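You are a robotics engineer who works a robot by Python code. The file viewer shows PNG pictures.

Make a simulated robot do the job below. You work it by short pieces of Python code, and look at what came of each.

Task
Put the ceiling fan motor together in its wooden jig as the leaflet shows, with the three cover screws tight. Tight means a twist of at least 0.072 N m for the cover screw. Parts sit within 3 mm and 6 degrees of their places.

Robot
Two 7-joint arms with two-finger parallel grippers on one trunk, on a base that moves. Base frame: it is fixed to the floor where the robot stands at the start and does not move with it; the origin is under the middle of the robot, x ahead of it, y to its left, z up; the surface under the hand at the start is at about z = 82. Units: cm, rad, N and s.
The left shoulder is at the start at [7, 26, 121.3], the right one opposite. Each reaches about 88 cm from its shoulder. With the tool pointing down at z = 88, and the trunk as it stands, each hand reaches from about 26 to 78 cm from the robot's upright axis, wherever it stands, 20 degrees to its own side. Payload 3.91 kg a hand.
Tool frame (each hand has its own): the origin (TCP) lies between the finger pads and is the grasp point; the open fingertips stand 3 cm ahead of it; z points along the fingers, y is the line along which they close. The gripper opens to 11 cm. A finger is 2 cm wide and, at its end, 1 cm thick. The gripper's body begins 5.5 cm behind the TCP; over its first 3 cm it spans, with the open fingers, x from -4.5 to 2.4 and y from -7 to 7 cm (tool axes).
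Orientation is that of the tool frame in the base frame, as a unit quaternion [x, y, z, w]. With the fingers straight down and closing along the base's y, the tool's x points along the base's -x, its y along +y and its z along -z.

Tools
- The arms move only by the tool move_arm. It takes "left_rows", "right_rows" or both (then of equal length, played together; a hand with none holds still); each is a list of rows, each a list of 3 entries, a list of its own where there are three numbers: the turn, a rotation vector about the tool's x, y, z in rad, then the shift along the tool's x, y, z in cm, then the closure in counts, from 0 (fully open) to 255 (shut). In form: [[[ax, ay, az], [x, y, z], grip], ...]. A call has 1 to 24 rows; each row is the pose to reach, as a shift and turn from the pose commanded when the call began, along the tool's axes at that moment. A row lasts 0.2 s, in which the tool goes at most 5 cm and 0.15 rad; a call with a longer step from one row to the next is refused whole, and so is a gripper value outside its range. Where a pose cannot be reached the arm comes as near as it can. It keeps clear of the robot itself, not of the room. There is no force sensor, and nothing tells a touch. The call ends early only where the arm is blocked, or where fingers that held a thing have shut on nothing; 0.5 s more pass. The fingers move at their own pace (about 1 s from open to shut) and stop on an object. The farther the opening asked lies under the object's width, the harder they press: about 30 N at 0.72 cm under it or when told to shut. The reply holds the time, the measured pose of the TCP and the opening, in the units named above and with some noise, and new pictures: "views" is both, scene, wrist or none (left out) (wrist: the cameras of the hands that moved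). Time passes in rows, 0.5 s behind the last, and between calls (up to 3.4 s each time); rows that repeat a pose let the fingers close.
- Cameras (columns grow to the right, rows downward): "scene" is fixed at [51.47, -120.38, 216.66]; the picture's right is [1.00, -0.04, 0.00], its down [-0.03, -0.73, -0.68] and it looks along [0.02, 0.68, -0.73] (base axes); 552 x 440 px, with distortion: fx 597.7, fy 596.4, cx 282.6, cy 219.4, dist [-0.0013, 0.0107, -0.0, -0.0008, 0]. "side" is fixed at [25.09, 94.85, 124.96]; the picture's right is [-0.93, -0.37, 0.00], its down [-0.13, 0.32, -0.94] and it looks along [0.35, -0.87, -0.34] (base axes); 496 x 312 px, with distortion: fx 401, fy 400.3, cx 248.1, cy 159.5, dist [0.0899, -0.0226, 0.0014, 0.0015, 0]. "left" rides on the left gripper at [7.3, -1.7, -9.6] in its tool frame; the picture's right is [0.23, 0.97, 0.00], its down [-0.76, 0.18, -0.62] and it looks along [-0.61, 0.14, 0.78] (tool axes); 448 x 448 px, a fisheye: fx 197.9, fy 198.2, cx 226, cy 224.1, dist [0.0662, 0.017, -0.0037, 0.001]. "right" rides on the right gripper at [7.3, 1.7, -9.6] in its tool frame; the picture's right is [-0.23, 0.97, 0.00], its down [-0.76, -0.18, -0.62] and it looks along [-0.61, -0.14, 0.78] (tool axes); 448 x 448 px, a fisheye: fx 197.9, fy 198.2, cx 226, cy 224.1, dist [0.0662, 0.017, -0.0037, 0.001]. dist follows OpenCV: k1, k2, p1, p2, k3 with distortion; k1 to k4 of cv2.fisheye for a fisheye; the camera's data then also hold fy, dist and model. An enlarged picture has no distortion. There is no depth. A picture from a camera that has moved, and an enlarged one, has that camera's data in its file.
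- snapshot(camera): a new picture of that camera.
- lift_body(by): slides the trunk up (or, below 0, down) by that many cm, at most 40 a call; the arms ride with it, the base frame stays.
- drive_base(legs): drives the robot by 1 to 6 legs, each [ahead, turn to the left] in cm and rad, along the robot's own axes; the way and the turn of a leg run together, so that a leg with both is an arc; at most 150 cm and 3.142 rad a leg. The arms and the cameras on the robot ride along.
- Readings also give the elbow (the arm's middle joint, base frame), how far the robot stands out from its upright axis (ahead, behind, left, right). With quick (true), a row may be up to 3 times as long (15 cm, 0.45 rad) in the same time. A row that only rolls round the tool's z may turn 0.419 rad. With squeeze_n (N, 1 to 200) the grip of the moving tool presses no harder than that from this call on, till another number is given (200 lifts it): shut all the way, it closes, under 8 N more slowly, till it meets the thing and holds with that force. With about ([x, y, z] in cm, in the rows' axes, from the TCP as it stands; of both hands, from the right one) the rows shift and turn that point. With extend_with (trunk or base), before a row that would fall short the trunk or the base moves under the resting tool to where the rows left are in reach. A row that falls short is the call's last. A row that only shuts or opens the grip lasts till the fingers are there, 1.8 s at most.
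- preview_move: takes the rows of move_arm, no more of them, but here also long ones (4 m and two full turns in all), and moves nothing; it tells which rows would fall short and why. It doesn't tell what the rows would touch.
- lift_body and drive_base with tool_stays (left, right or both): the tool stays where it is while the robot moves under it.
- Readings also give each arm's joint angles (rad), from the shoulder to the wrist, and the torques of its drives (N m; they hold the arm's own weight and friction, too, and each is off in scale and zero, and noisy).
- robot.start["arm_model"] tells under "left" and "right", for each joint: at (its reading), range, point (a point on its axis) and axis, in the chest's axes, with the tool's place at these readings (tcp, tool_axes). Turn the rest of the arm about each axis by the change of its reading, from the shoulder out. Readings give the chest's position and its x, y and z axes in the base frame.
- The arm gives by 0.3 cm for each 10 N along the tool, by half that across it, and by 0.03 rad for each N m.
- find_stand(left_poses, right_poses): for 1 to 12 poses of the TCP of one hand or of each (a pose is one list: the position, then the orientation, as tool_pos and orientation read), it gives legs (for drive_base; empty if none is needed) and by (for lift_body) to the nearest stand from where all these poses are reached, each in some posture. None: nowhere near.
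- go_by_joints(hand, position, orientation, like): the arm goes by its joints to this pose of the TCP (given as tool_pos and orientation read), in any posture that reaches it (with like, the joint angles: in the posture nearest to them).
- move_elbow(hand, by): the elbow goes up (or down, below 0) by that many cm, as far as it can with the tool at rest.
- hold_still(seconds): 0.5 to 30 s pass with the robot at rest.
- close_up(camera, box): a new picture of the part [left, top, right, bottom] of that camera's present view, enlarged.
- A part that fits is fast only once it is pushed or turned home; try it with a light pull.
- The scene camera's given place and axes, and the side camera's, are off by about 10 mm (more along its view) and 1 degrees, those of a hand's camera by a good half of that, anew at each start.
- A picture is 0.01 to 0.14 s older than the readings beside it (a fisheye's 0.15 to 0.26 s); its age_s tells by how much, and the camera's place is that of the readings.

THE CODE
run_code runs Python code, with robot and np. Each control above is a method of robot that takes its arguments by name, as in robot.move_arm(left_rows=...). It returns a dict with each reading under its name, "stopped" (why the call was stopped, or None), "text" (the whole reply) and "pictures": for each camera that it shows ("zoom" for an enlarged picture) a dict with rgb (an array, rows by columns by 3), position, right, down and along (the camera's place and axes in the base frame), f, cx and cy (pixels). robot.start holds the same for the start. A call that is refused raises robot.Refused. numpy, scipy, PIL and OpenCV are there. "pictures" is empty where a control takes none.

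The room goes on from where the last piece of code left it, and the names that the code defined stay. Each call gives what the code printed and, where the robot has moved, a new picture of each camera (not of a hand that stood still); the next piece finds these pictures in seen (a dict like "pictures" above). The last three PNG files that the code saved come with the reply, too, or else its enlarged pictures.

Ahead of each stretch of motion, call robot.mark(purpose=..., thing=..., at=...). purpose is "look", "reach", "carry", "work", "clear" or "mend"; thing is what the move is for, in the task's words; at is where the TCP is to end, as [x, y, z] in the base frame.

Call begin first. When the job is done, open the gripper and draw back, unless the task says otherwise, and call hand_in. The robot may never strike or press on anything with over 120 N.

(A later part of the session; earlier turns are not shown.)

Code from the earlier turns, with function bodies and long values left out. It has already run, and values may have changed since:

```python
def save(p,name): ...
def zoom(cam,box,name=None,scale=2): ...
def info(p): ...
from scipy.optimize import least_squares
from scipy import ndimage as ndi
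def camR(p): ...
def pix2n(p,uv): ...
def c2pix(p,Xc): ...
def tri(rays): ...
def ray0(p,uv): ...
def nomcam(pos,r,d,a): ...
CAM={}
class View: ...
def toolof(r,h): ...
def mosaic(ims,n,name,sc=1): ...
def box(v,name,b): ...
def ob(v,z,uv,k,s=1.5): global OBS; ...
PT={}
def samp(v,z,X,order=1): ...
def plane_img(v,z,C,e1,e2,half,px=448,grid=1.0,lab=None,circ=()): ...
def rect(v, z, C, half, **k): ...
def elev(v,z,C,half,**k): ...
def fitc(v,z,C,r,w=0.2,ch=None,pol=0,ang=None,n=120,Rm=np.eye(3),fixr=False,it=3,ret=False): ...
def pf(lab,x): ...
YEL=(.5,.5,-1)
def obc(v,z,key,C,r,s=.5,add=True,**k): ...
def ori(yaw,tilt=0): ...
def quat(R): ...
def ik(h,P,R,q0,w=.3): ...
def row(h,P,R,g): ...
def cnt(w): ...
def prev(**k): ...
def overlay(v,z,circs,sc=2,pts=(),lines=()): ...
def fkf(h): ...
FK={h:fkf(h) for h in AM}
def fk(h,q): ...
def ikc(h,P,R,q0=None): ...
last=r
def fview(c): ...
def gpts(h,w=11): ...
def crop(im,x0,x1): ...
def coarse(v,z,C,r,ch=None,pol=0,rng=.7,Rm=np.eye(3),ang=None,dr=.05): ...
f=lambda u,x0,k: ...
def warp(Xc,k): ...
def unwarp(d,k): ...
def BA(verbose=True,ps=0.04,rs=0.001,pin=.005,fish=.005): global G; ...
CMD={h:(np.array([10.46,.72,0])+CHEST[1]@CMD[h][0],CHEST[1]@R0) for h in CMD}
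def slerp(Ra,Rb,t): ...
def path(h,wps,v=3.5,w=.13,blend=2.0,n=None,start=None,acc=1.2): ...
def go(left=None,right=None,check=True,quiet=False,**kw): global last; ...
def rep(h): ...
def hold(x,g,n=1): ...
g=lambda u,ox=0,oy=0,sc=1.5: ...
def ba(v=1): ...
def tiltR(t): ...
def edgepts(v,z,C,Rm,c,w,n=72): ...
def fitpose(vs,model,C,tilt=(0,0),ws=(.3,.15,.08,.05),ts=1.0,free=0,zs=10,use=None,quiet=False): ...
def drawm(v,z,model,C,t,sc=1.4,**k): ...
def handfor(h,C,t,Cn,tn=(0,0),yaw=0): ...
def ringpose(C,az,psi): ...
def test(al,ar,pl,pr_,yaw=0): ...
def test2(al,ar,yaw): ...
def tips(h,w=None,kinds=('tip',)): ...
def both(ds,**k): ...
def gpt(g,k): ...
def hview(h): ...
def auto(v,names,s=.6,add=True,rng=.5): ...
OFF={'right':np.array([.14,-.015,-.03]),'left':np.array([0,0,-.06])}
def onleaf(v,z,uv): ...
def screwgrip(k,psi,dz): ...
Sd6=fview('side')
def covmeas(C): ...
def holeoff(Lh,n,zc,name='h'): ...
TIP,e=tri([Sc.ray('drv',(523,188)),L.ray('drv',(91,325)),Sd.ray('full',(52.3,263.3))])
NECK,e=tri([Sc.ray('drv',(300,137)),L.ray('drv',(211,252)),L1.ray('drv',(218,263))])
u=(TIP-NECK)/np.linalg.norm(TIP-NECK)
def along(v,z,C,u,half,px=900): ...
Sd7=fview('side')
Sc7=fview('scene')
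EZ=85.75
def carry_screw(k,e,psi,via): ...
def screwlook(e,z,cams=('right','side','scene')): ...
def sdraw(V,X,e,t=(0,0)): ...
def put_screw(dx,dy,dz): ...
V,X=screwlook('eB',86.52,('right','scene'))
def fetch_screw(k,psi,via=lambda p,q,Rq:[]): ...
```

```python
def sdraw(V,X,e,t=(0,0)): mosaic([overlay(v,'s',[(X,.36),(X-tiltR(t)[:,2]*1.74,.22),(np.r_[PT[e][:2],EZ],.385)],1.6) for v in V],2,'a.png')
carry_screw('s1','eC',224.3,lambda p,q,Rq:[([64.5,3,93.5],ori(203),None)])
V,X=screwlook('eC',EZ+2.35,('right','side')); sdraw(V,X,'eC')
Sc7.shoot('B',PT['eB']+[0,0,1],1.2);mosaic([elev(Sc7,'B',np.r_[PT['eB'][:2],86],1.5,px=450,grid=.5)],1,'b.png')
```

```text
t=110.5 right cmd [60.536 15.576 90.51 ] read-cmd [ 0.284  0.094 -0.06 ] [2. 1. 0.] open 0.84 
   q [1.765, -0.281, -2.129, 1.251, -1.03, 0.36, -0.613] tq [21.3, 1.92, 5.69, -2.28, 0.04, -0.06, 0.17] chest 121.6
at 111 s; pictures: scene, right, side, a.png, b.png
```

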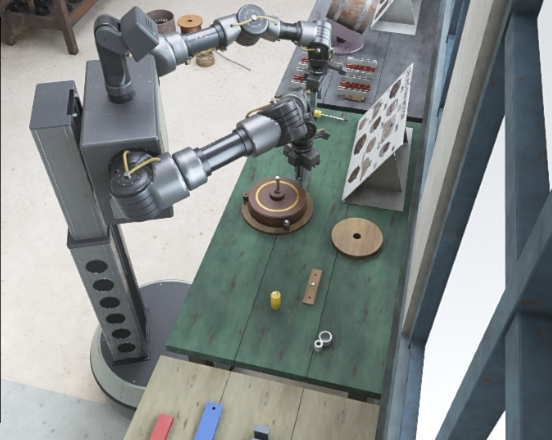

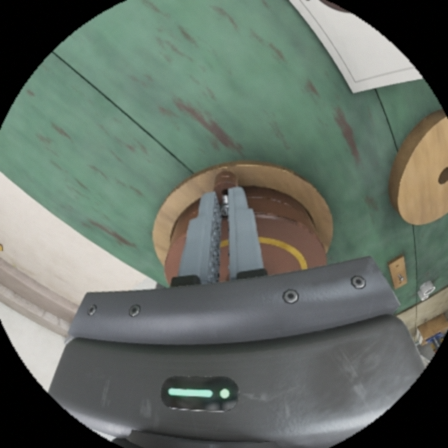

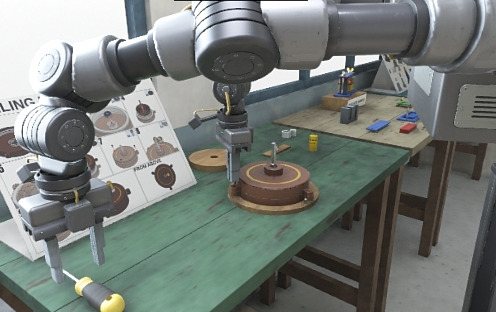

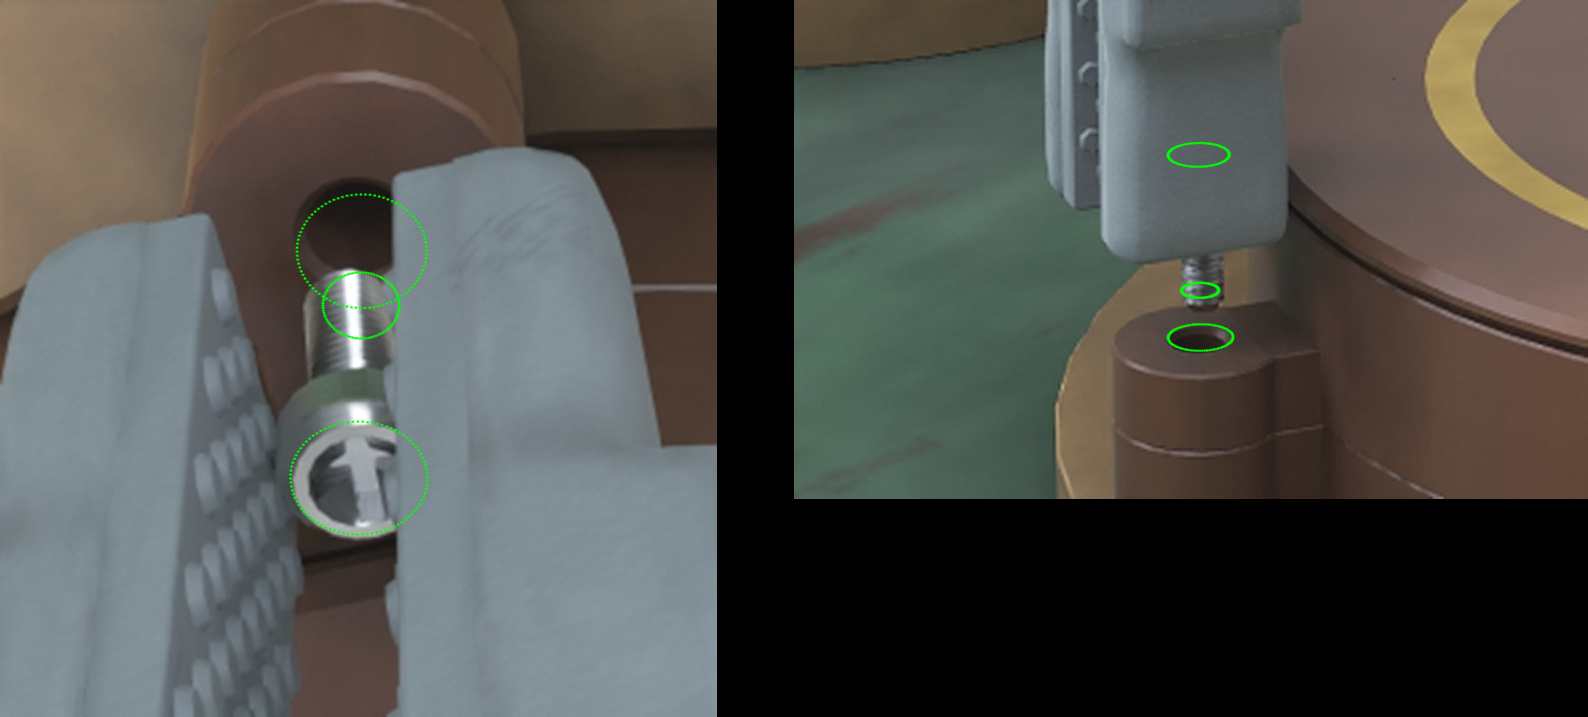

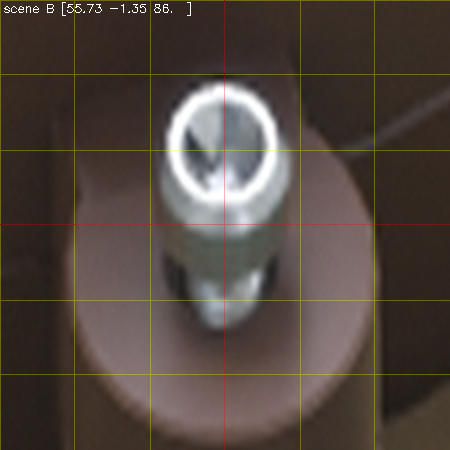

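```python
put_screw(.085,-.02,1.58)
V,X=screwlook('eC',86.54,('right','side')); sdraw(V,X,'eC')
```

```text
t=112.1 right cmd [60.583 15.65  88.93 ] read-cmd [0.367 0.13  0.01 ] [2. 1. 0.] open 0.83 
   q [1.71, -0.281, -2.101, 1.215, -1.07, 0.316, -0.653] tq [21.24, 0.67, 5.84, -2.19, 0.32, -0.16, 0.13] chest 121.47
at 112 s; pictures: scene, right, side, a.png
```

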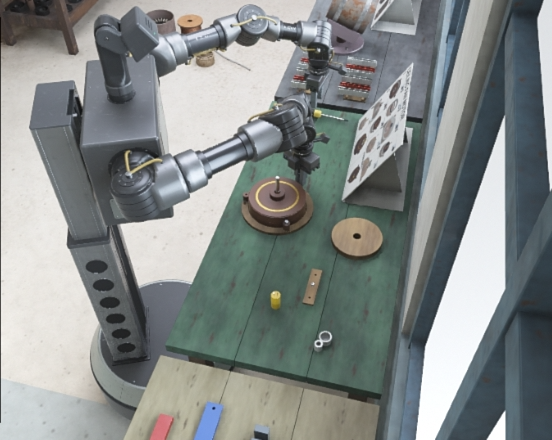

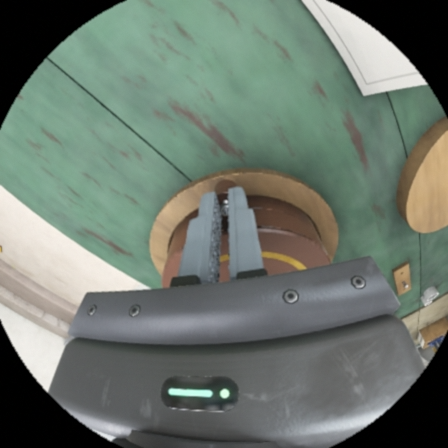

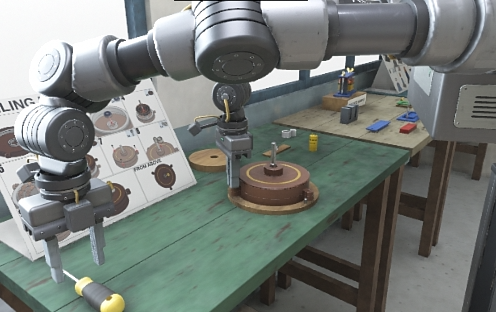

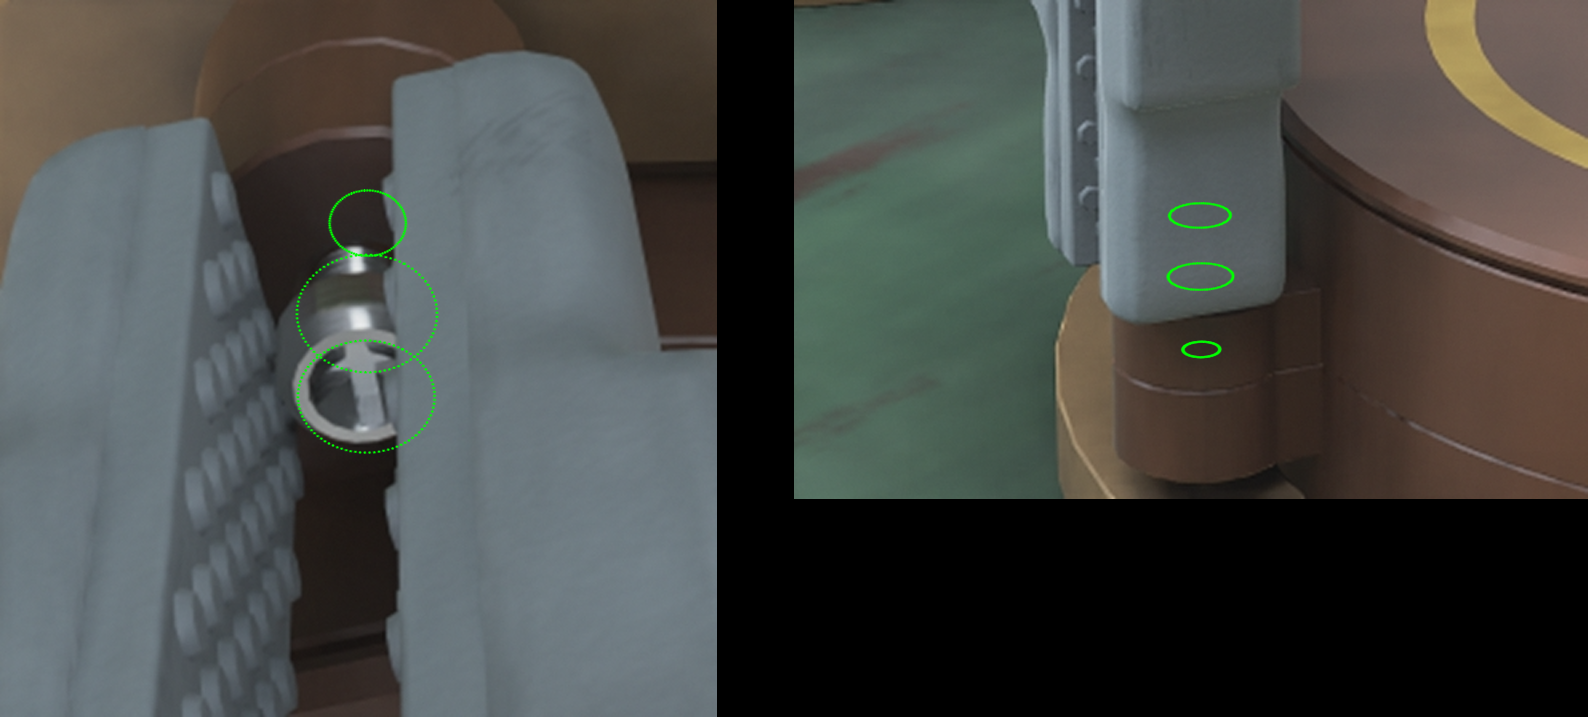

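```python
fetch_screw('s2',284.3,lambda p,q,Rq:[([64.5,3,92.5],ori(245),None)])
Sd7.shoot('C',PT['eC']+[0,0,1],1.2);mosaic([elev(Sd7,'C',np.r_[PT['eC'][:2],86],1.5,px=450,grid=.5)],1,'b.png')
```

```text
t=116.6 right cmd [ 62.018 -21.868  86.212] read-cmd [ 0.202 -0.072 -0.052] [ 1.  2. -0.] open 2.04 
   q [1.738, 0.677, -2.194, 1.906, -1.037, -0.038, -2.065] tq [19.41, -1.75, 6.98, 0.42, -0.02, 0.02, 0.24] chest 121.38
at 117 s; pictures: scene, right, side, a.png, b.png
```

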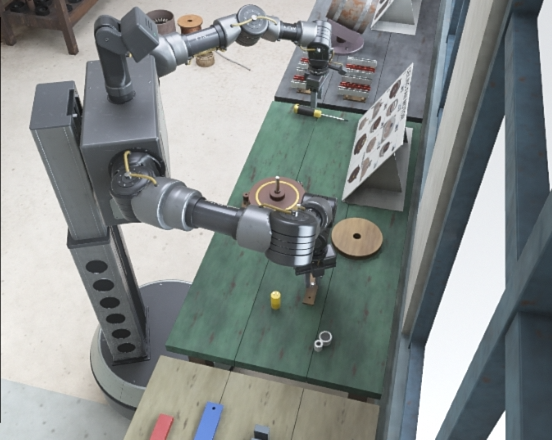

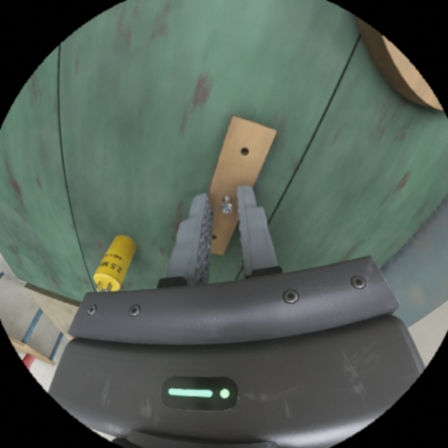

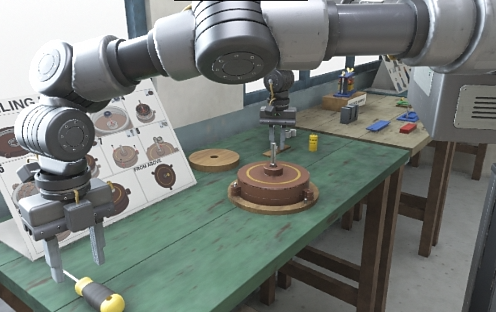

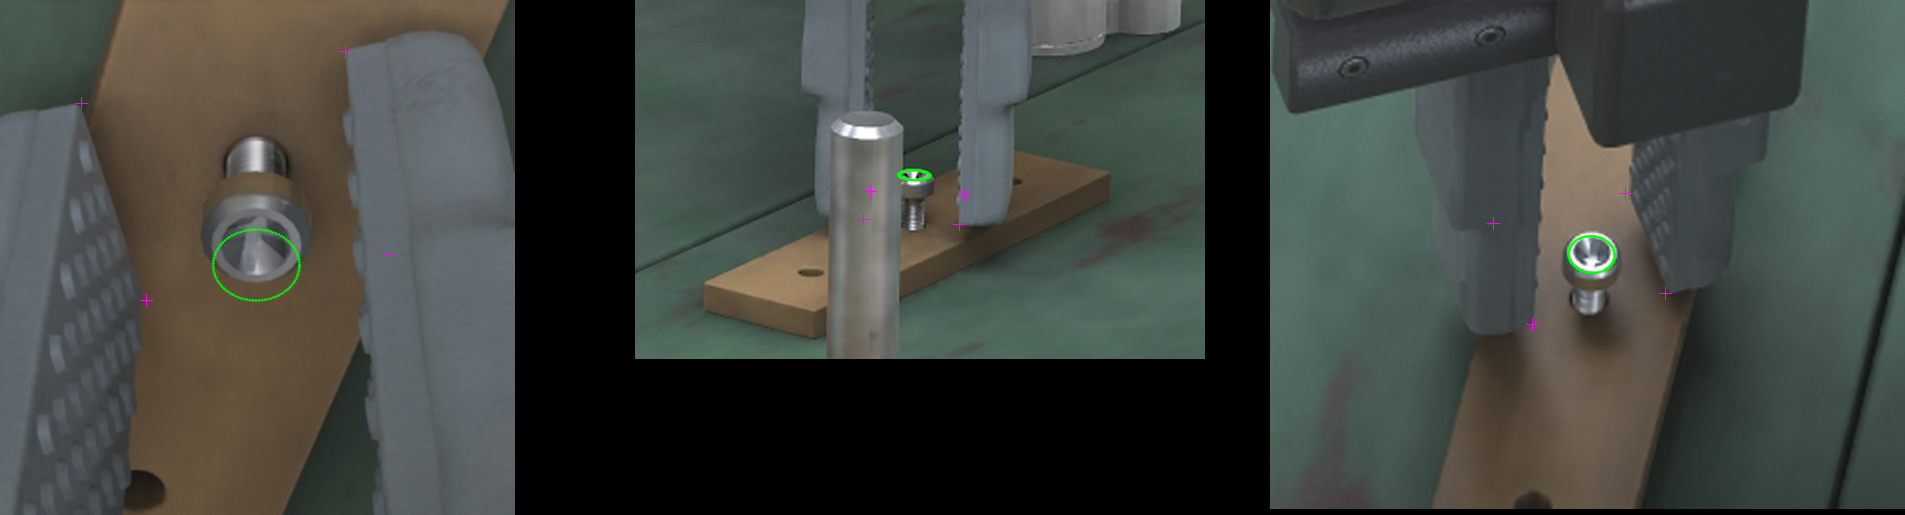

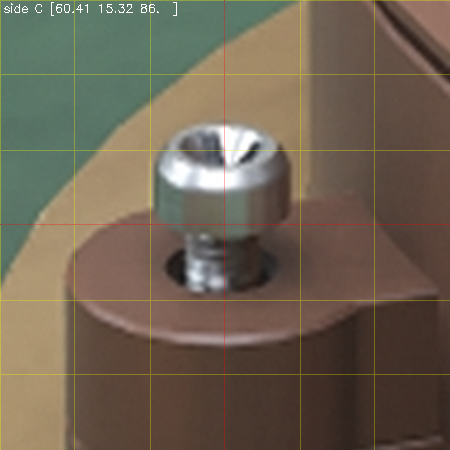

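```python
PT['s2x']=PT['s2']+CMD['right'][1][:,0]*.15
carry_screw('s2x','eA',344.3,lambda p,q,Rq:[([48,-3,93.3],ori(322),None)])
V,X=screwlook('eA',EZ+2.35); sdraw(V,X,'eA')
```

```text
t=121.7 right cmd [43.233 11.114 90.51 ] read-cmd [ 0.187  0.006 -0.04 ] [-2.  0.  1.] open 0.81 
   q [1.777, -0.248, -1.953, 1.941, -1.1, 0.038, -2.131] tq [17.14, 1.53, 6.79, -0.4, 0.01, 0.07, 0.15] chest 121.43
at 122 s; pictures: scene, right, side, a.png
```

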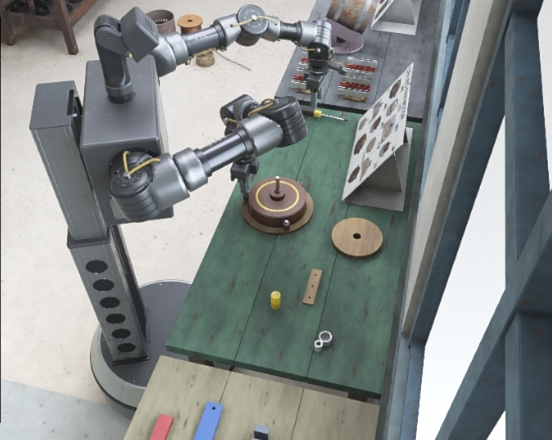

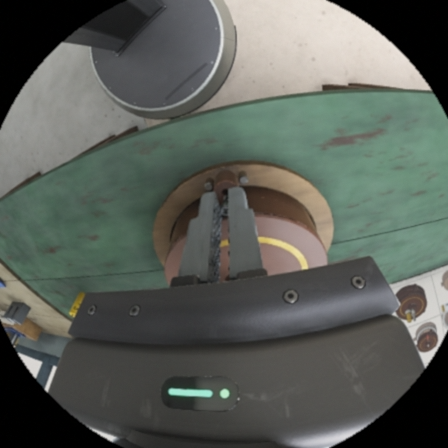

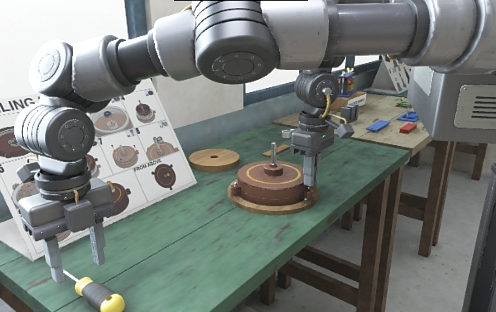

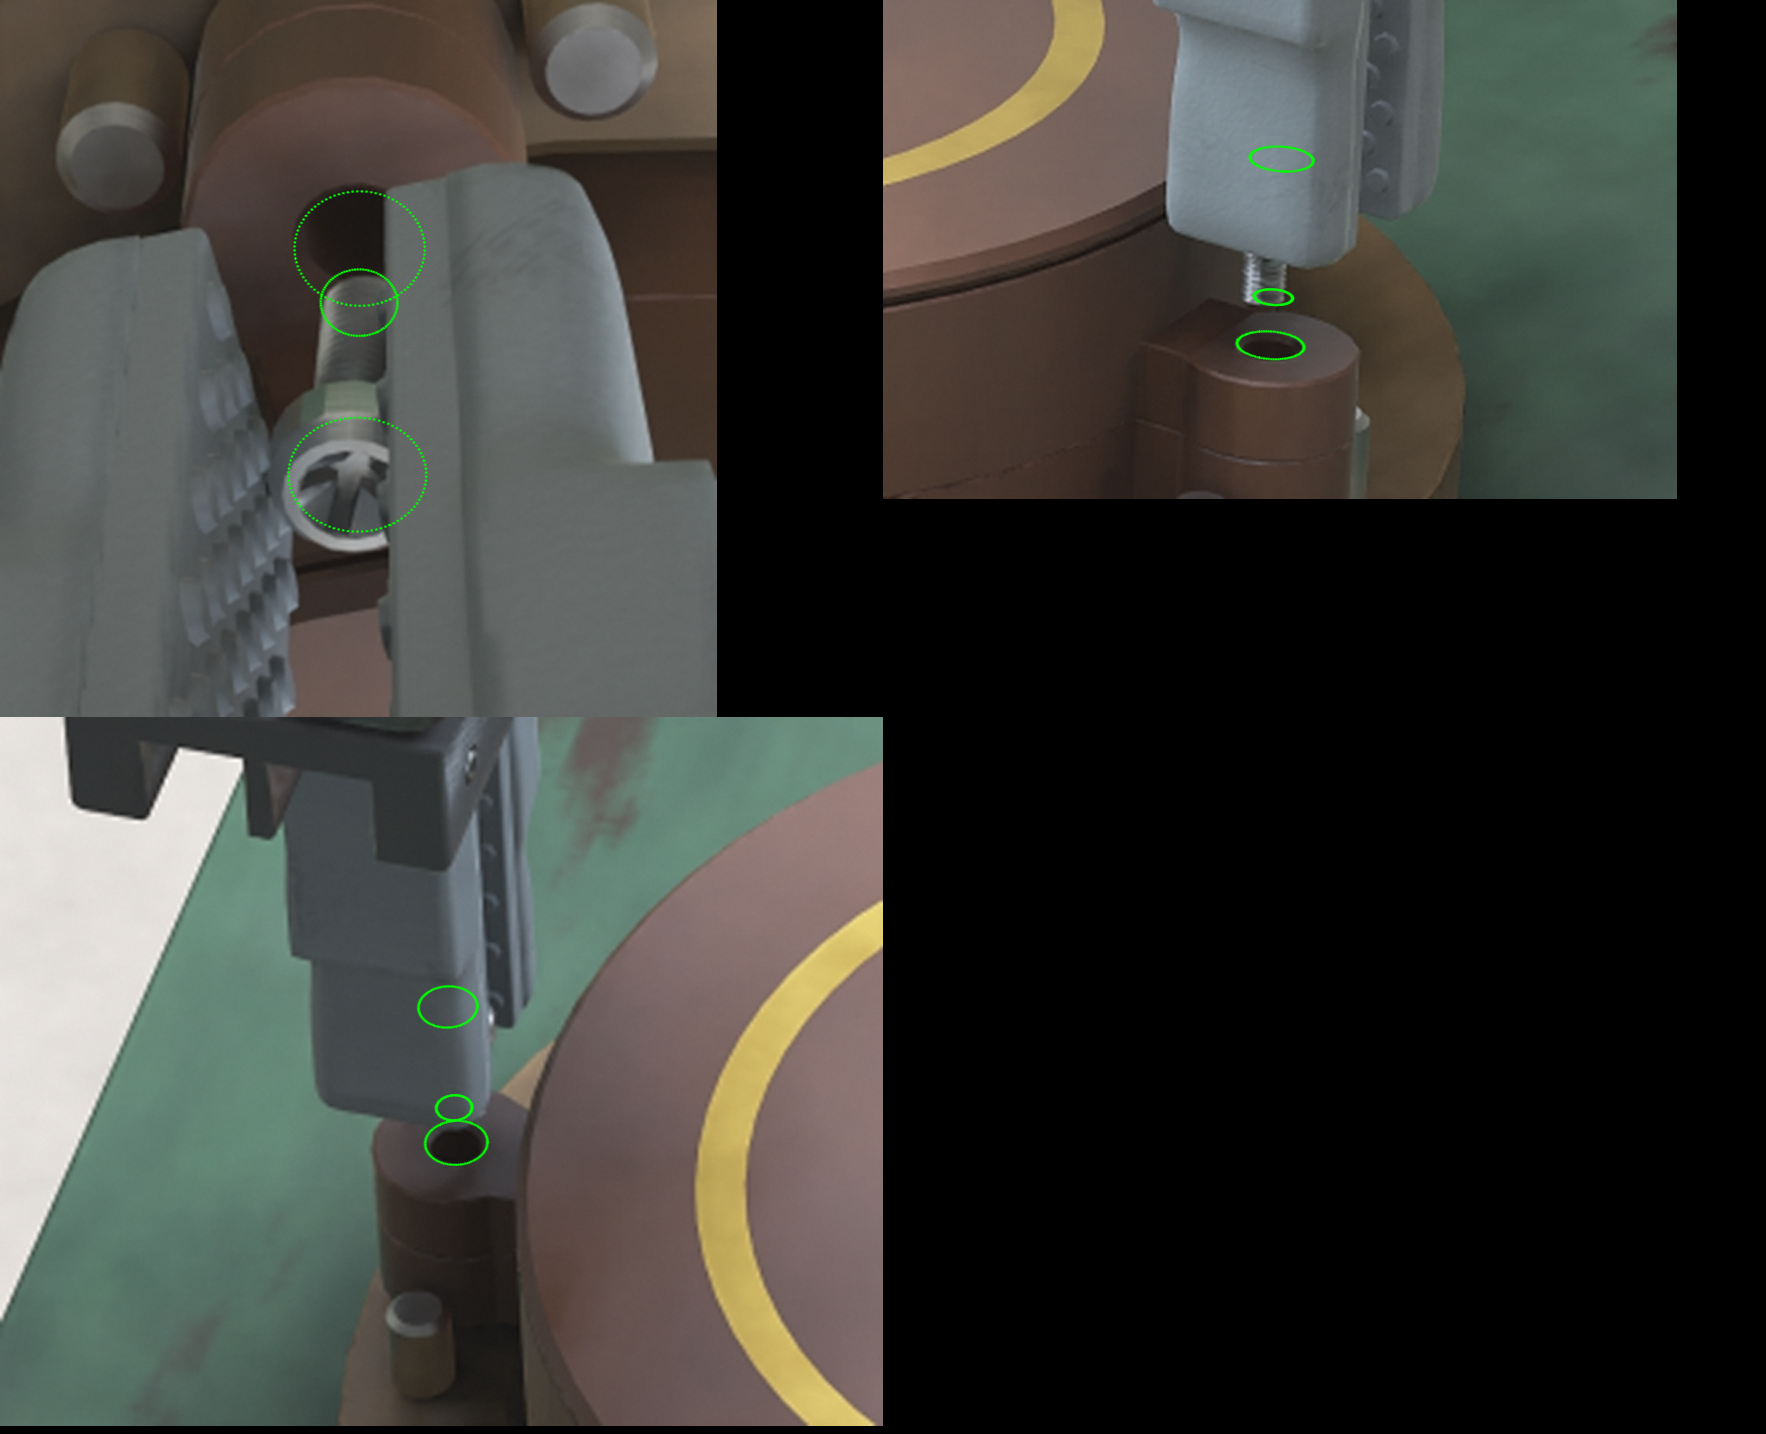

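```python
put_screw(.095,0.01,1.66)
V,X=screwlook('eA',86.54,('right','side')); sdraw(V,X,'eA')
L7=hview('left'); box(L7,'h',[180,145,280,255]); box(L7,'t',[240,34,268,62]); box(L7,'s',[190,30,300,170])
Sd7.shoot('h',NECK-u*5+[0,0,1],6,hz=2);Sc7.shoot('h',NECK,11,hz=1)
def cylfit(vs,A,u,segs,it=3,w=.35):
    """axis through A along u; segs: (s0,s1,radius,opt) silhouettes -> refined A,u"""
    A=np.array(A,float);u=np.array(u,float)
    for k in range(it):
        rows=[];rhs=[]; e1=np.cross(u,[0,0,1.] if abs(u[2])<.9 else [0,1.,0]);e1/=np.linalg.norm(e1);e2=np.cross(u,e1); wid={}
        for v,z,idx in vs:
            for i in idx:
                s0,s1,r,ch=segs[i]
                for s in np.linspace(s0,s1,14):
                    X=A+u*s; n=np.cross(u,X-v.pose()[0]);n/=np.linalg.norm(n); t=np.linspace(-min(w,r*.9),w,51); o=[]
                    for sg in(1,-1):
                        I=samp(v,z,X+sg*(r+t)[:,None]*n); g_=ndi.gaussian_filter1d(I,1.5,axis=0,order=1,mode='nearest')
                        sc=np.linalg.norm(g_,axis=1) if ch is None else -(g_@np.array(ch))
                        if np.isnan(sc).any() or sc.argmax() in(0,50): break
                        j=sc.argmax(); m=(sc>.6*sc[j])&(abs(np.arange(51)-j)<8); o.append(r+(t[m]@(sc[m]-.6*sc[j]))/(sc[m]-.6*sc[j]).sum())
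                    if len(o)==2: rows.append([n@e1,n@e2,s*n@e1,s*n@e2]);rhs.append((o[0]-o[1])/2);wid.setdefault((v.cam,i),[]).append(o[0]+o[1])
        M=np.array(rows);b=np.array(rhs); f=least_squares(lambda x:np.r_[M@x-b,x*.01],np.zeros(4),loss='cauchy',f_scale=.03); x=f.x
        A=A+e1*x[0]+e2*x[1];u=u+e1*x[2]+e2*x[3];u/=np.linalg.norm(u); w=max(w*.6,.12)
    print('axis',A,u,'mad %.3f'%np.median(abs(f.fun)),{k:(len(x),round(float(np.median(x)),3)) for k,x in wid.items()}); return A,u
NG=(1,-1,0)
DSEG=[(-1.3,-.6,.29,NG),(-9.8,-1.7,.3,NG),(-12.5,-10.8,1.3,YEL),(-19.7,-19.1,1.62,YEL),(-18.8,-15.3,1.65,NG)]
u0=TIP-np.array([70.3,54.7,83.15]);u0/=np.linalg.norm(u0)
DA,Du=cylfit([(L7,'h',(1,2,3,4)),(L7,'s',(0,1)),(Sd6,'drv',(0,1,2,4)),(Sc7,'h',(0,1,2,3))],TIP,u0,DSEG,it=4,w=.5)
print(np.degrees(np.arctan2(Du[1],Du[0])),np.degrees(np.arcsin(Du[2])))
mosaic([along(v,z,DA-Du*10,Du,12,1200) for v,z in[(L7,'h'),(L7,'s'),(Sc7,'h'),(Sd6,'drv')]],1,'b.png')
```

```text
t=123.4 right cmd [43.144 11.149 88.85 ] read-cmd [0.286 0.121 0.09 ] [0. 0. 1.] open 0.81 
   q [1.744, -0.257, -1.979, 1.925, -1.089, 0.007, -2.142] tq [15.87, 0.87, 5.73, 0.25, -0.21, 0.25, 0.17] chest 121.43
code76:20: RuntimeWarning: invalid value encountered in scalar divide
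  j=sc.argmax(); m=(sc>.6*sc[j])&(abs(np.arange(51)-j)<8); o.append(r+(t[m]@(sc[m]-.6*sc[j]))/(sc[m]-.6*sc[j]).sum())
Traceback (most recent call last):
  File "code76", line 28, in <module>
    DA,Du=cylfit([(L7,'h',(1,2,3,4)),(L7,'s',(0,1)),(Sd6,'drv',(0,1,2,4)),(Sc7,'h',(0,1,2,3))],TIP,u0,DSEG,it=4,w=.5)
          ~~~~~~^^^^^^^^^^^^^^^^^^^^^^^^^^^^^^^^^^^^^^^^^^^^^^^^^^^^^^^^^^^^^^^^^^^^^^^^^^^^^^^^^^^^^^^^^^^^^^^^^^^^^
  File "code76", line 22, in cylfit
    M=np.array(rows);b=np.array(rhs); f=least_squares(lambda x:np.r_[M@x-b,x*.01],np.zeros(4),loss='cauchy',f_scale=.03); x=f.x
                                        ~~~~~~~~~~~~~^^^^^^^^^^^^^^^^^^^^^^^^^^^^^^^^^^^^^^^^^^^^^^^^^^^^^^^^^^^^^^^^^^^
ValueError: Residuals are not finite in the initial point.
at 123 s; pictures: scene, right, side, a.png
```

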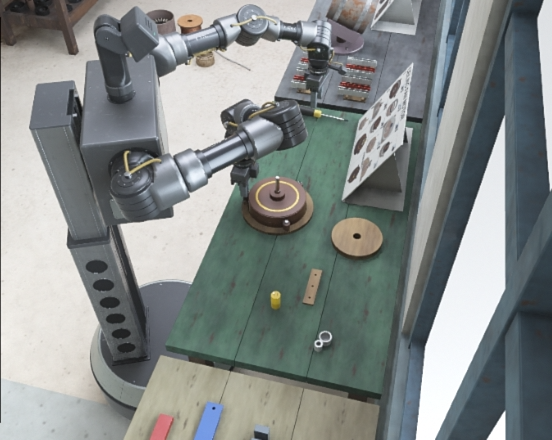

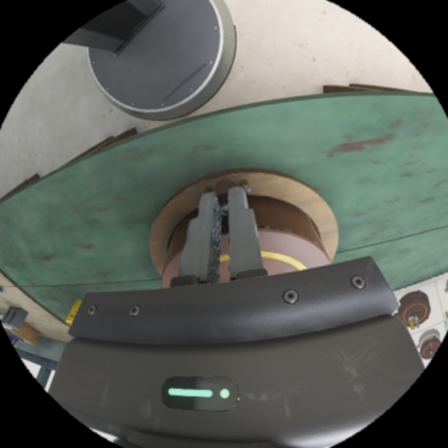

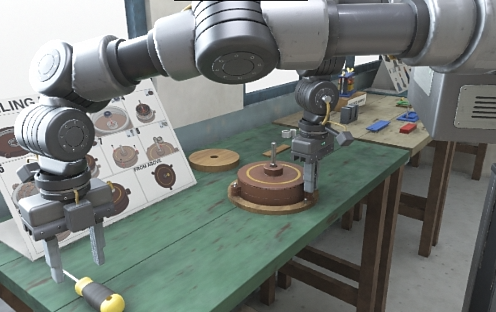

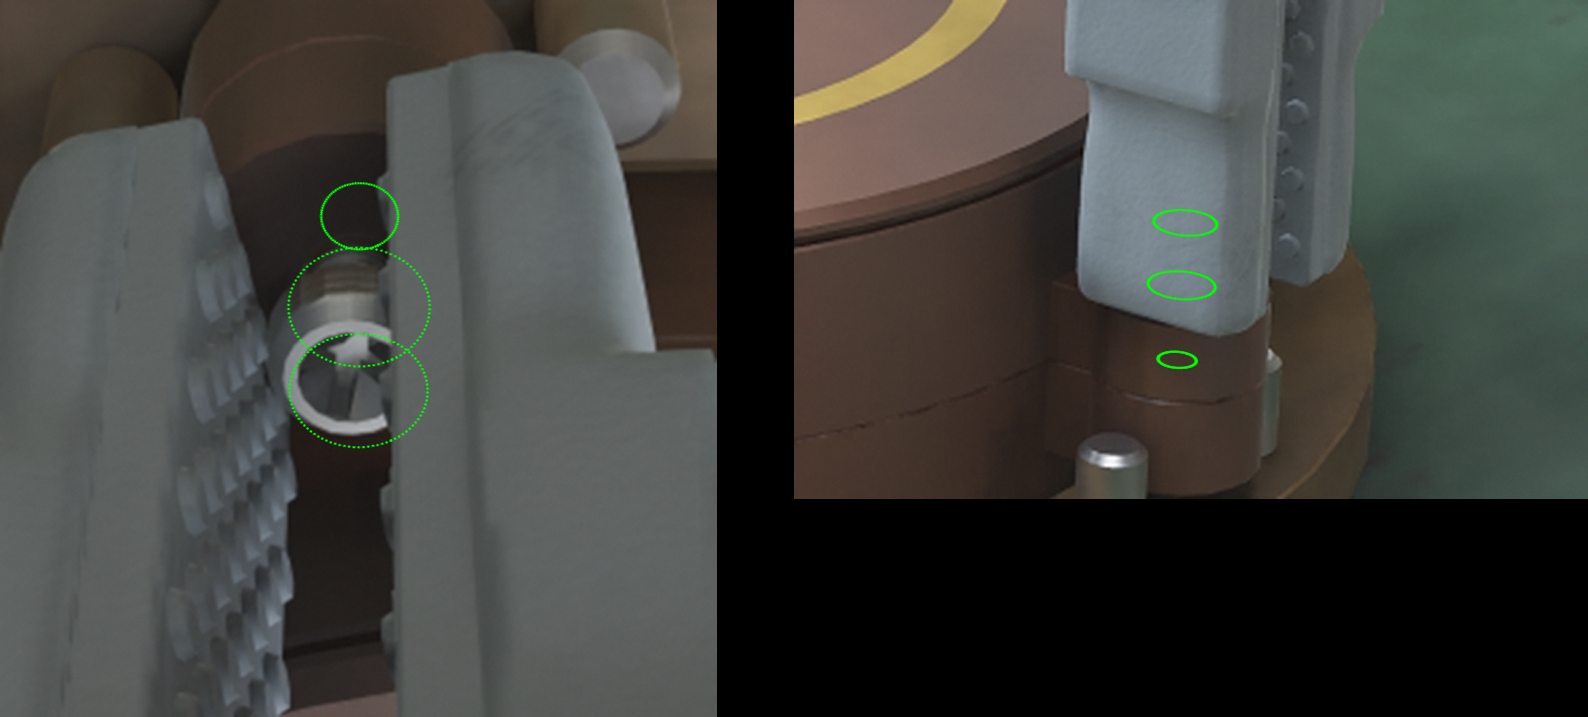

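```python
def cylfit(vs,A,u,segs,it=3,w=.35,pr=.01):
    A=np.array(A,float);u=np.array(u,float)
    for k in range(it):
        rows=[];rhs=[]; e1=np.cross(u,[0,0,1.] if abs(u[2])<.9 else [0,1.,0]);e1/=np.linalg.norm(e1);e2=np.cross(u,e1); wid={}
        for v,z,idx in vs:
            for i in idx:
                s0,s1,r,ch=segs[i]
                for s in np.linspace(s0,s1,14):
                    X=A+u*s; n=np.cross(u,X-v.pose()[0]);n/=np.linalg.norm(n); t=np.linspace(-min(w,r*.9),w,51); o=[]
                    for sg in(1,-1):
                        I=samp(v,z,X+sg*(r+t)[:,None]*n); g_=ndi.gaussian_filter1d(I,1.5,axis=0,order=1,mode='nearest')
                        sc=np.linalg.norm(g_,axis=1) if ch is None else -(g_@np.array(ch))
                        if np.isnan(sc).any() or sc.argmax() in(0,50) or sc.max()<.2: break
                        j=sc.argmax(); m=(sc>.6*sc[j])&(abs(np.arange(51)-j)<8); o.append(r+(t[m]@(sc[m]-.6*sc[j]))/(sc[m]-.6*sc[j]).sum())
                    if len(o)==2: rows.append([n@e1,n@e2,s*n@e1,s*n@e2]);rhs.append((o[0]-o[1])/2);wid.setdefault((v.cam,i),[]).append(o[0]+o[1])
        M=np.array(rows);b=np.array(rhs); f=least_squares(lambda x:np.r_[M@x-b,x*pr],np.zeros(4),loss='cauchy',f_scale=.03); x=f.x
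        A=A+e1*x[0]+e2*x[1];u=u+e1*x[2]+e2*x[3];u/=np.linalg.norm(u); w=max(w*.6,.12)
    print('axis',A,u,'mad %.3f'%np.median(abs(f.fun)),{k:(len(x),round(float(np.median(x)),3)) for k,x in wid.items()}); return A,u
DA,Du=cylfit([(L7,'h',(1,2,3,4)),(L7,'s',(0,1)),(Sd6,'drv',(0,1,2,4)),(Sc7,'h',(0,1,2,3))],TIP,u0,DSEG,it=4,w=.5)
print(np.degrees(np.arctan2(Du[1],Du[0])),np.degrees(np.arcsin(Du[2])))
mosaic([along(v,z,DA-Du*10,Du,12,1200) for v,z in[(L7,'h'),(L7,'s'),(Sc7,'h'),(Sd6,'drv')]],1,'b.png')
Sd7.shoot('t',DA-Du*.6,.8,hz=.5)
mosaic([L7.z['t']['rgb'],plane_img(L7,'t',DA-Du*.5,Du,np.cross([0,0,-1],Du),1,px=448,grid=.1),Sd7.z['t']['rgb']],3,'a.png')
```

```text
axis [79.787 50.914 82.486] [ 0.942 -0.332 -0.044] mad 0.021 {('left', 1): (14, 0.554), ('left', 2): (1, 2.667), ('left', 0): (14, 0.601), ('side', 0): (14, 0.571), ('side', 1): (5, 0.771), ('side', 4): (1, 3.28), ('scene', 0): (14, 0.552), ('scene', 1): (12, 0.5), ('scene', 2): (14, 2.559)}
-19.39710610001075 -2.499273320163049
at 123 s; pictures: b.png, a.png
```

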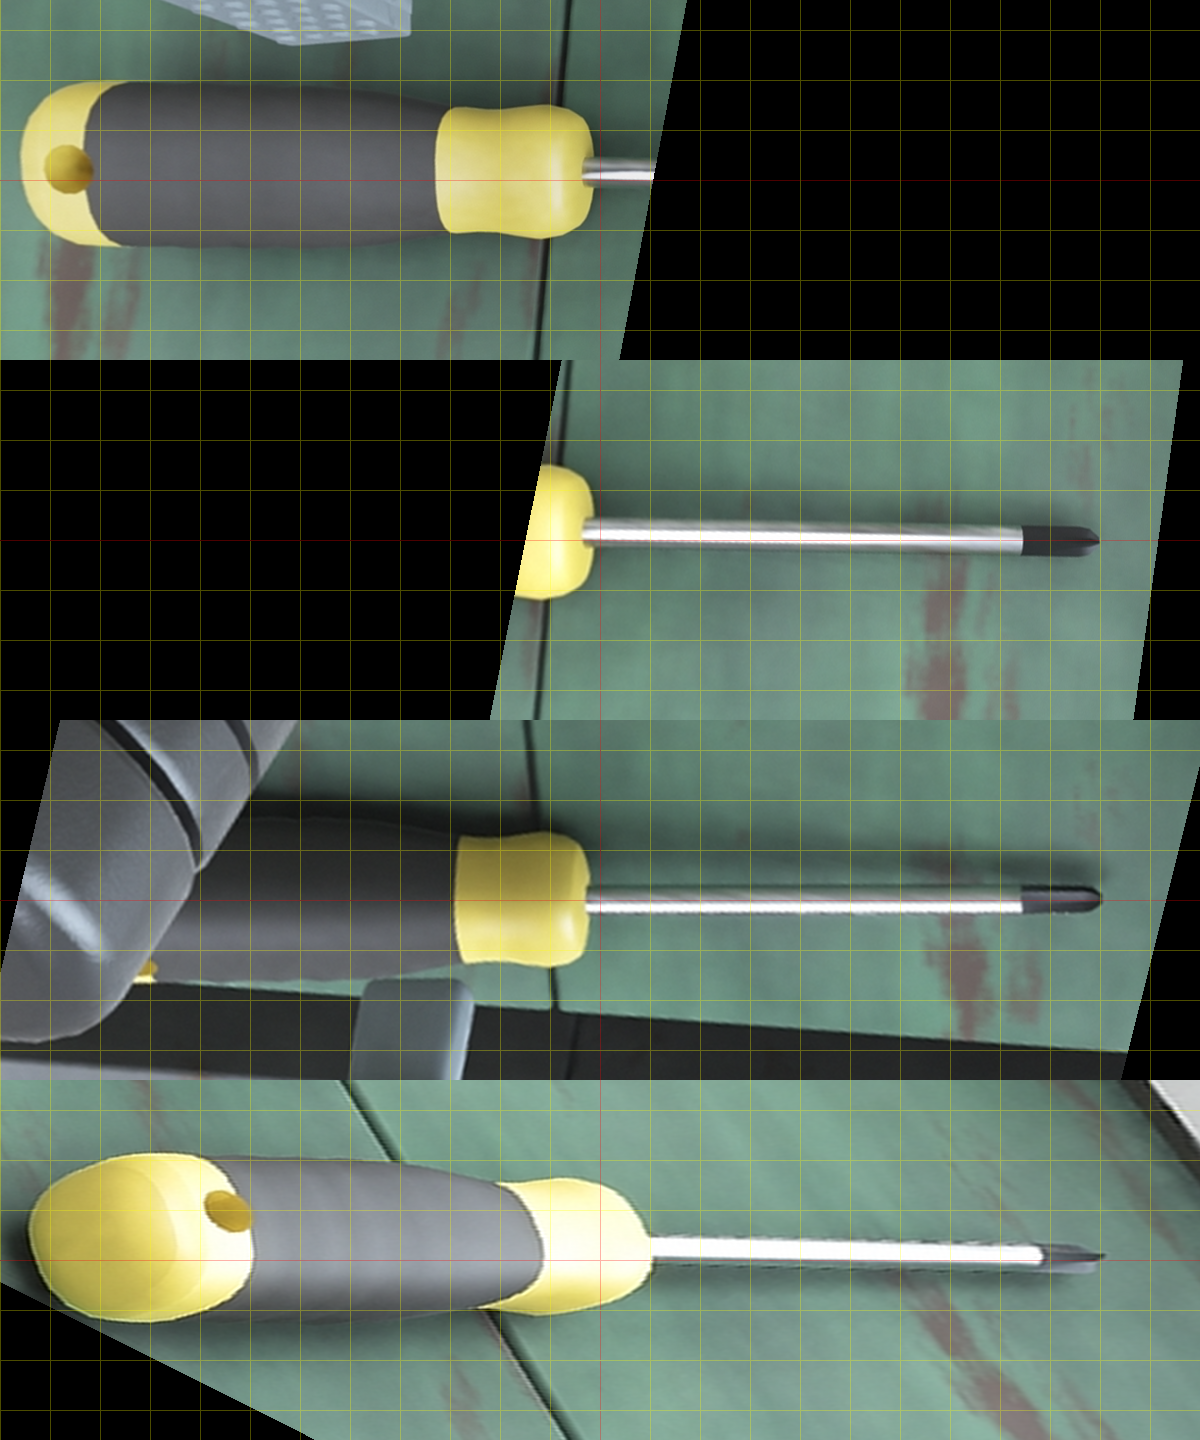

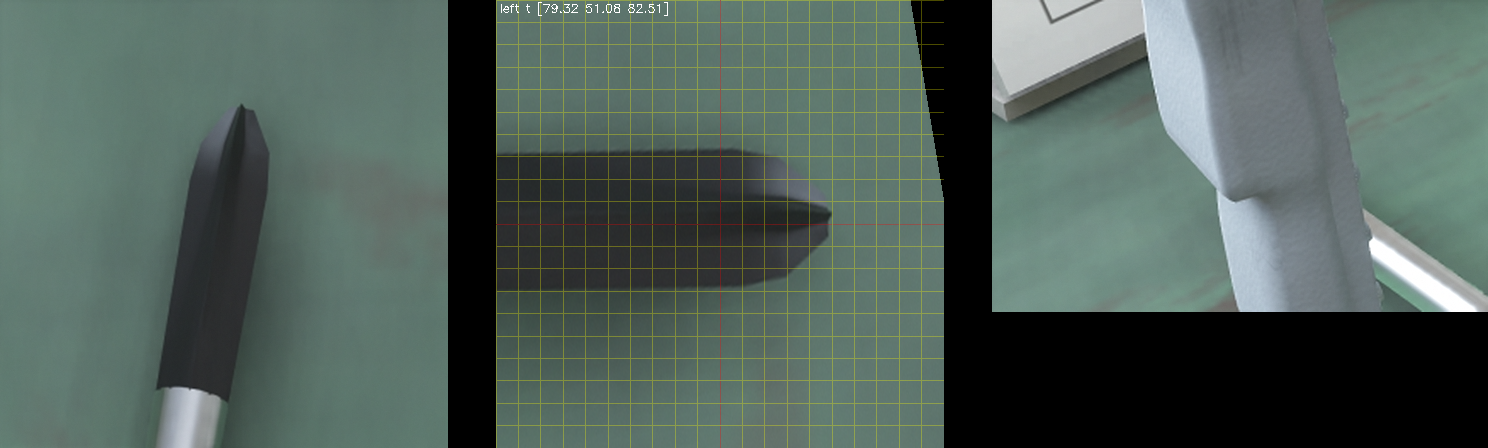

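```python
def offs_fix(X,u,lst):
    M=[];b=[]
    for v,o in lst:
        n=np.cross(u,X-v.pose()[0]);n/=np.linalg.norm(n);M.append(n);b.append(o)
    M.append(u);b.append(0); d=np.linalg.lstsq(np.array(M),np.array(b),rcond=None); print(d[0],np.array(M)@d[0]-b); return X+d[0]
X1=offs_fix(DA-Du*18,Du,[(L7,-.33),(Sc7,0),(Sd6,-.43)]);X0=offs_fix(DA,Du,[(L7,.02),(Sc7,-.02),(Sd6,-.02)])
DA=X0;Du=(X0-X1)/np.linalg.norm(X0-X1); az=np.degrees(np.arctan2(Du[1],Du[0])); print(DA,Du,az,np.degrees(np.arcsin(Du[2])))
DRV0=(DA.copy(),Du.copy())
Gp=DA-Du*12.25; RG=ori(az-180); PG=np.r_[Gp[:2],85.2]-OFF['left']; print(Gp,PG)
din=RG.T@Du; gin=RG.T@(Gp-PG-OFF['left']); print(din,gin)
th=-90+np.degrees(np.arctan2(din[2],din[0])); RH=ori(-50,th); print(RH@din)
HO=np.array([67.5,8,102.5]); PH=HO-RH@gin-OFF['left']
st0=(PG,RG,255)
LP=path('left',[(PG+[0,0,5],None,None),([64,46,98],ori(-155),None),([63,32,104],ori(-105,-15),None),([64.5,19,105],ori(-72,-52),None),(PH,RH,None)],start=st0,v=3.6,w=.14,acc=.8,blend=4)
print(len(LP)); q=np.array(last['left_joint angles'])
for x in LP[::3]+[LP[-1]]:
    q,e=ik('left',x[0],x[1],q,w=.1); print(q.round(2),'%.2f'%e,'tip',(x[0]+x[1]@(gin+din*12.25)).round(0),'cam',(x[0]+x[1]@CAM['left'][0]).round(0),'elbow',FK['left'](q)[2][3].round(0))
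prev(left=[st0]+LP[1::2]+[LP[-1]])
PR=HO+[0,0,5.1]-OFF['right']
prev(right=[(CMD['right'][0]+[0,0,12],CMD['right'][1],100),(PR+[0,0,8],ori(310),100),(PR,ori(310),100)])
```

```text
[-0.097 -0.311  0.267] [-0.017  0.007  0.014 -0.   ]
[-0.002 -0.004 -0.008] [-0.024  0.01   0.02   0.   ]
[79.785 50.91  82.477] [ 0.947 -0.315 -0.059] -18.37494356248553 -3.3748956437076143
[68.18  54.765 83.199] [68.18  54.765 85.26 ]
[0.998 0.    0.059] [0.    0.    2.001]
[ 0.  0. -1.]
29
[ 1.56  0.47 -2.23  0.68 -1.11  0.49 -1.71] 0.00 tip [80. 51. 83.] cam [76. 54. 96.] elbow [ 46.  47. 119.]
[ 1.68  0.53 -2.17  0.83 -1.21  0.43 -1.61] 0.00 tip [80. 51. 88.] cam [ 76.  53. 102.] elbow [ 45.  49. 123.]
[ 1.76  0.62 -2.    1.17 -1.33  0.27 -1.  ] 0.00 tip [78. 51. 93.] cam [ 73.  52. 106.] elbow [ 42.  52. 126.]
[ 1.8   0.62 -1.88  1.34 -1.45  0.26 -0.45] 0.00 tip [74. 50. 96.] cam [ 70.  50. 109.] elbow [ 42.  52. 128.]
[ 1.82  0.58 -1.81  1.39 -1.47  0.39  0.06] 0.00 tip [70. 47. 97.] cam [ 67.  46. 111.] elbow [ 43.  50. 129.]
[ 1.78  0.58 -1.65  1.47 -1.44  0.43  0.57] 0.00 tip [66. 41. 98.] cam [ 64.  42. 111.] elbow [ 43.  50. 128.]
[ 1.6   0.67 -1.43  1.63 -1.2   0.39  0.97] 0.00 tip [64. 33. 95.] cam [ 61.  37. 108.] elbow [ 42.  53. 123.]
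[ 1.37  0.71 -1.26  1.81 -0.87  0.17  1.29] 0.00 tip [63. 23. 93.] cam [ 59.  31. 104.] elbow [ 40.  54. 116.]
[ 1.06  0.68 -1.18  1.94 -0.44 -0.15  1.23] 0.00 tip [65. 14. 91.] cam [58. 23. 99.] elbow [ 38.  53. 107.]
[ 0.87  0.59 -1.15  1.94 -0.15 -0.26  1.04] 0.00 tip [67.  8. 90.] cam [58. 17. 95.] elbow [ 36.  50. 101.]
[ 0.86  0.58 -1.15  1.94 -0.13 -0.26  1.02] 0.00 tip [68.  8. 90.] cam [58. 17. 95.] elbow [ 36.  49. 100.]
every row is in reach
every row is in reach
at 123 s; pictures: scene, side
```

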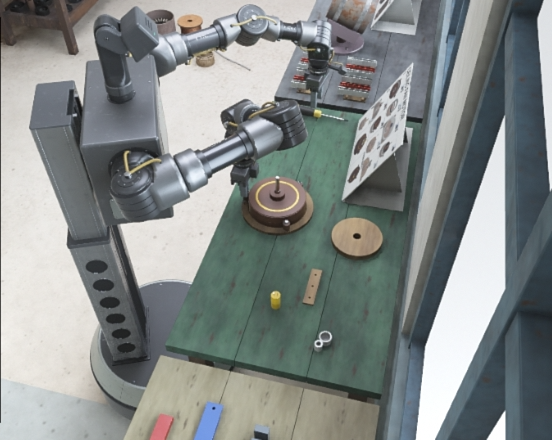

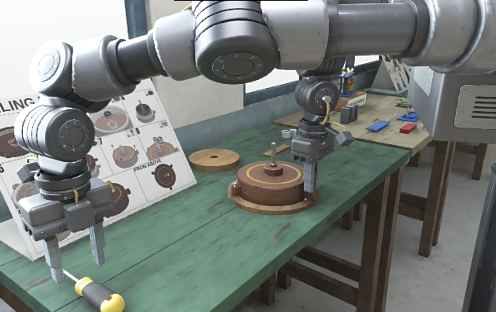

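```python
p=CMD['right'][0].copy(); R=CMD['right'][1]; s=(p,R,cnt(2.0)); PW=PR+6*np.array([np.cos(np.radians(-50)),np.sin(np.radians(-50)),0])
a=[(p,R,cnt(1.2)),s,s]+path('right',[(p+[0,0,4],None,None),([47,7,102],ori(338),cnt(3)),(PW,ori(310),cnt(5.5))],start=s,v=3.8,acc=.9,blend=3)
b=path('left',[(PG+[0,0,3.3],RG,None),(PG,RG,cnt(4.5))],n=len(a),blend=1)
robot.mark(purpose='reach',thing='screwdriver',at=PG.tolist())
go(right=a,left=b,squeeze_n=200)
L8=hview('left'); box(L8,'h',[165,120,290,280]); box(L8,'s',[190,10,310,170]);Sd7.shoot('h',Gp,5,hz=2)
Sd7.shoot('A',PT['eA']+[0,0,1],1.2)
mosaic([along(v,z,DA-Du*10,Du,12,1200) for v,z in[(L8,'h'),(L8,'s')]],1,'b.png');mosaic([overlay(Sd7,'h',[],1.4,pts=tips('left')),elev(Sd7,'A',np.r_[PT['eA'][:2],86],1.5,px=436,grid=.5)],2,'a.png')
```

```text
t=127.5 left cmd [68.18  54.765 85.26 ] read-cmd [ 0.05   0.075 -0.1  ] [-4. -1. -1.] open 4.67 
   q [1.546, 0.461, -2.234, 0.66, -1.098, 0.504, -1.712] tq [24.41, -2.02, 3.37, -5.87, 0.46, -0.07, 0.41] chest 121.38
t=127.5 right cmd [ 71.217   3.419 107.63 ] read-cmd [ 0.303 -0.119 -0.11 ] [3. 1. 4.] open 5.4 
   q [2.042, -0.028, -2.129, 1.176, -1.222, 0.651, -2.508] tq [23.32, 2.81, 5.45, -3.28, 0.07, -0.04, 0.31] chest 121.38
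at 128 s; pictures: scene, right, left, side, b.png, a.png
```

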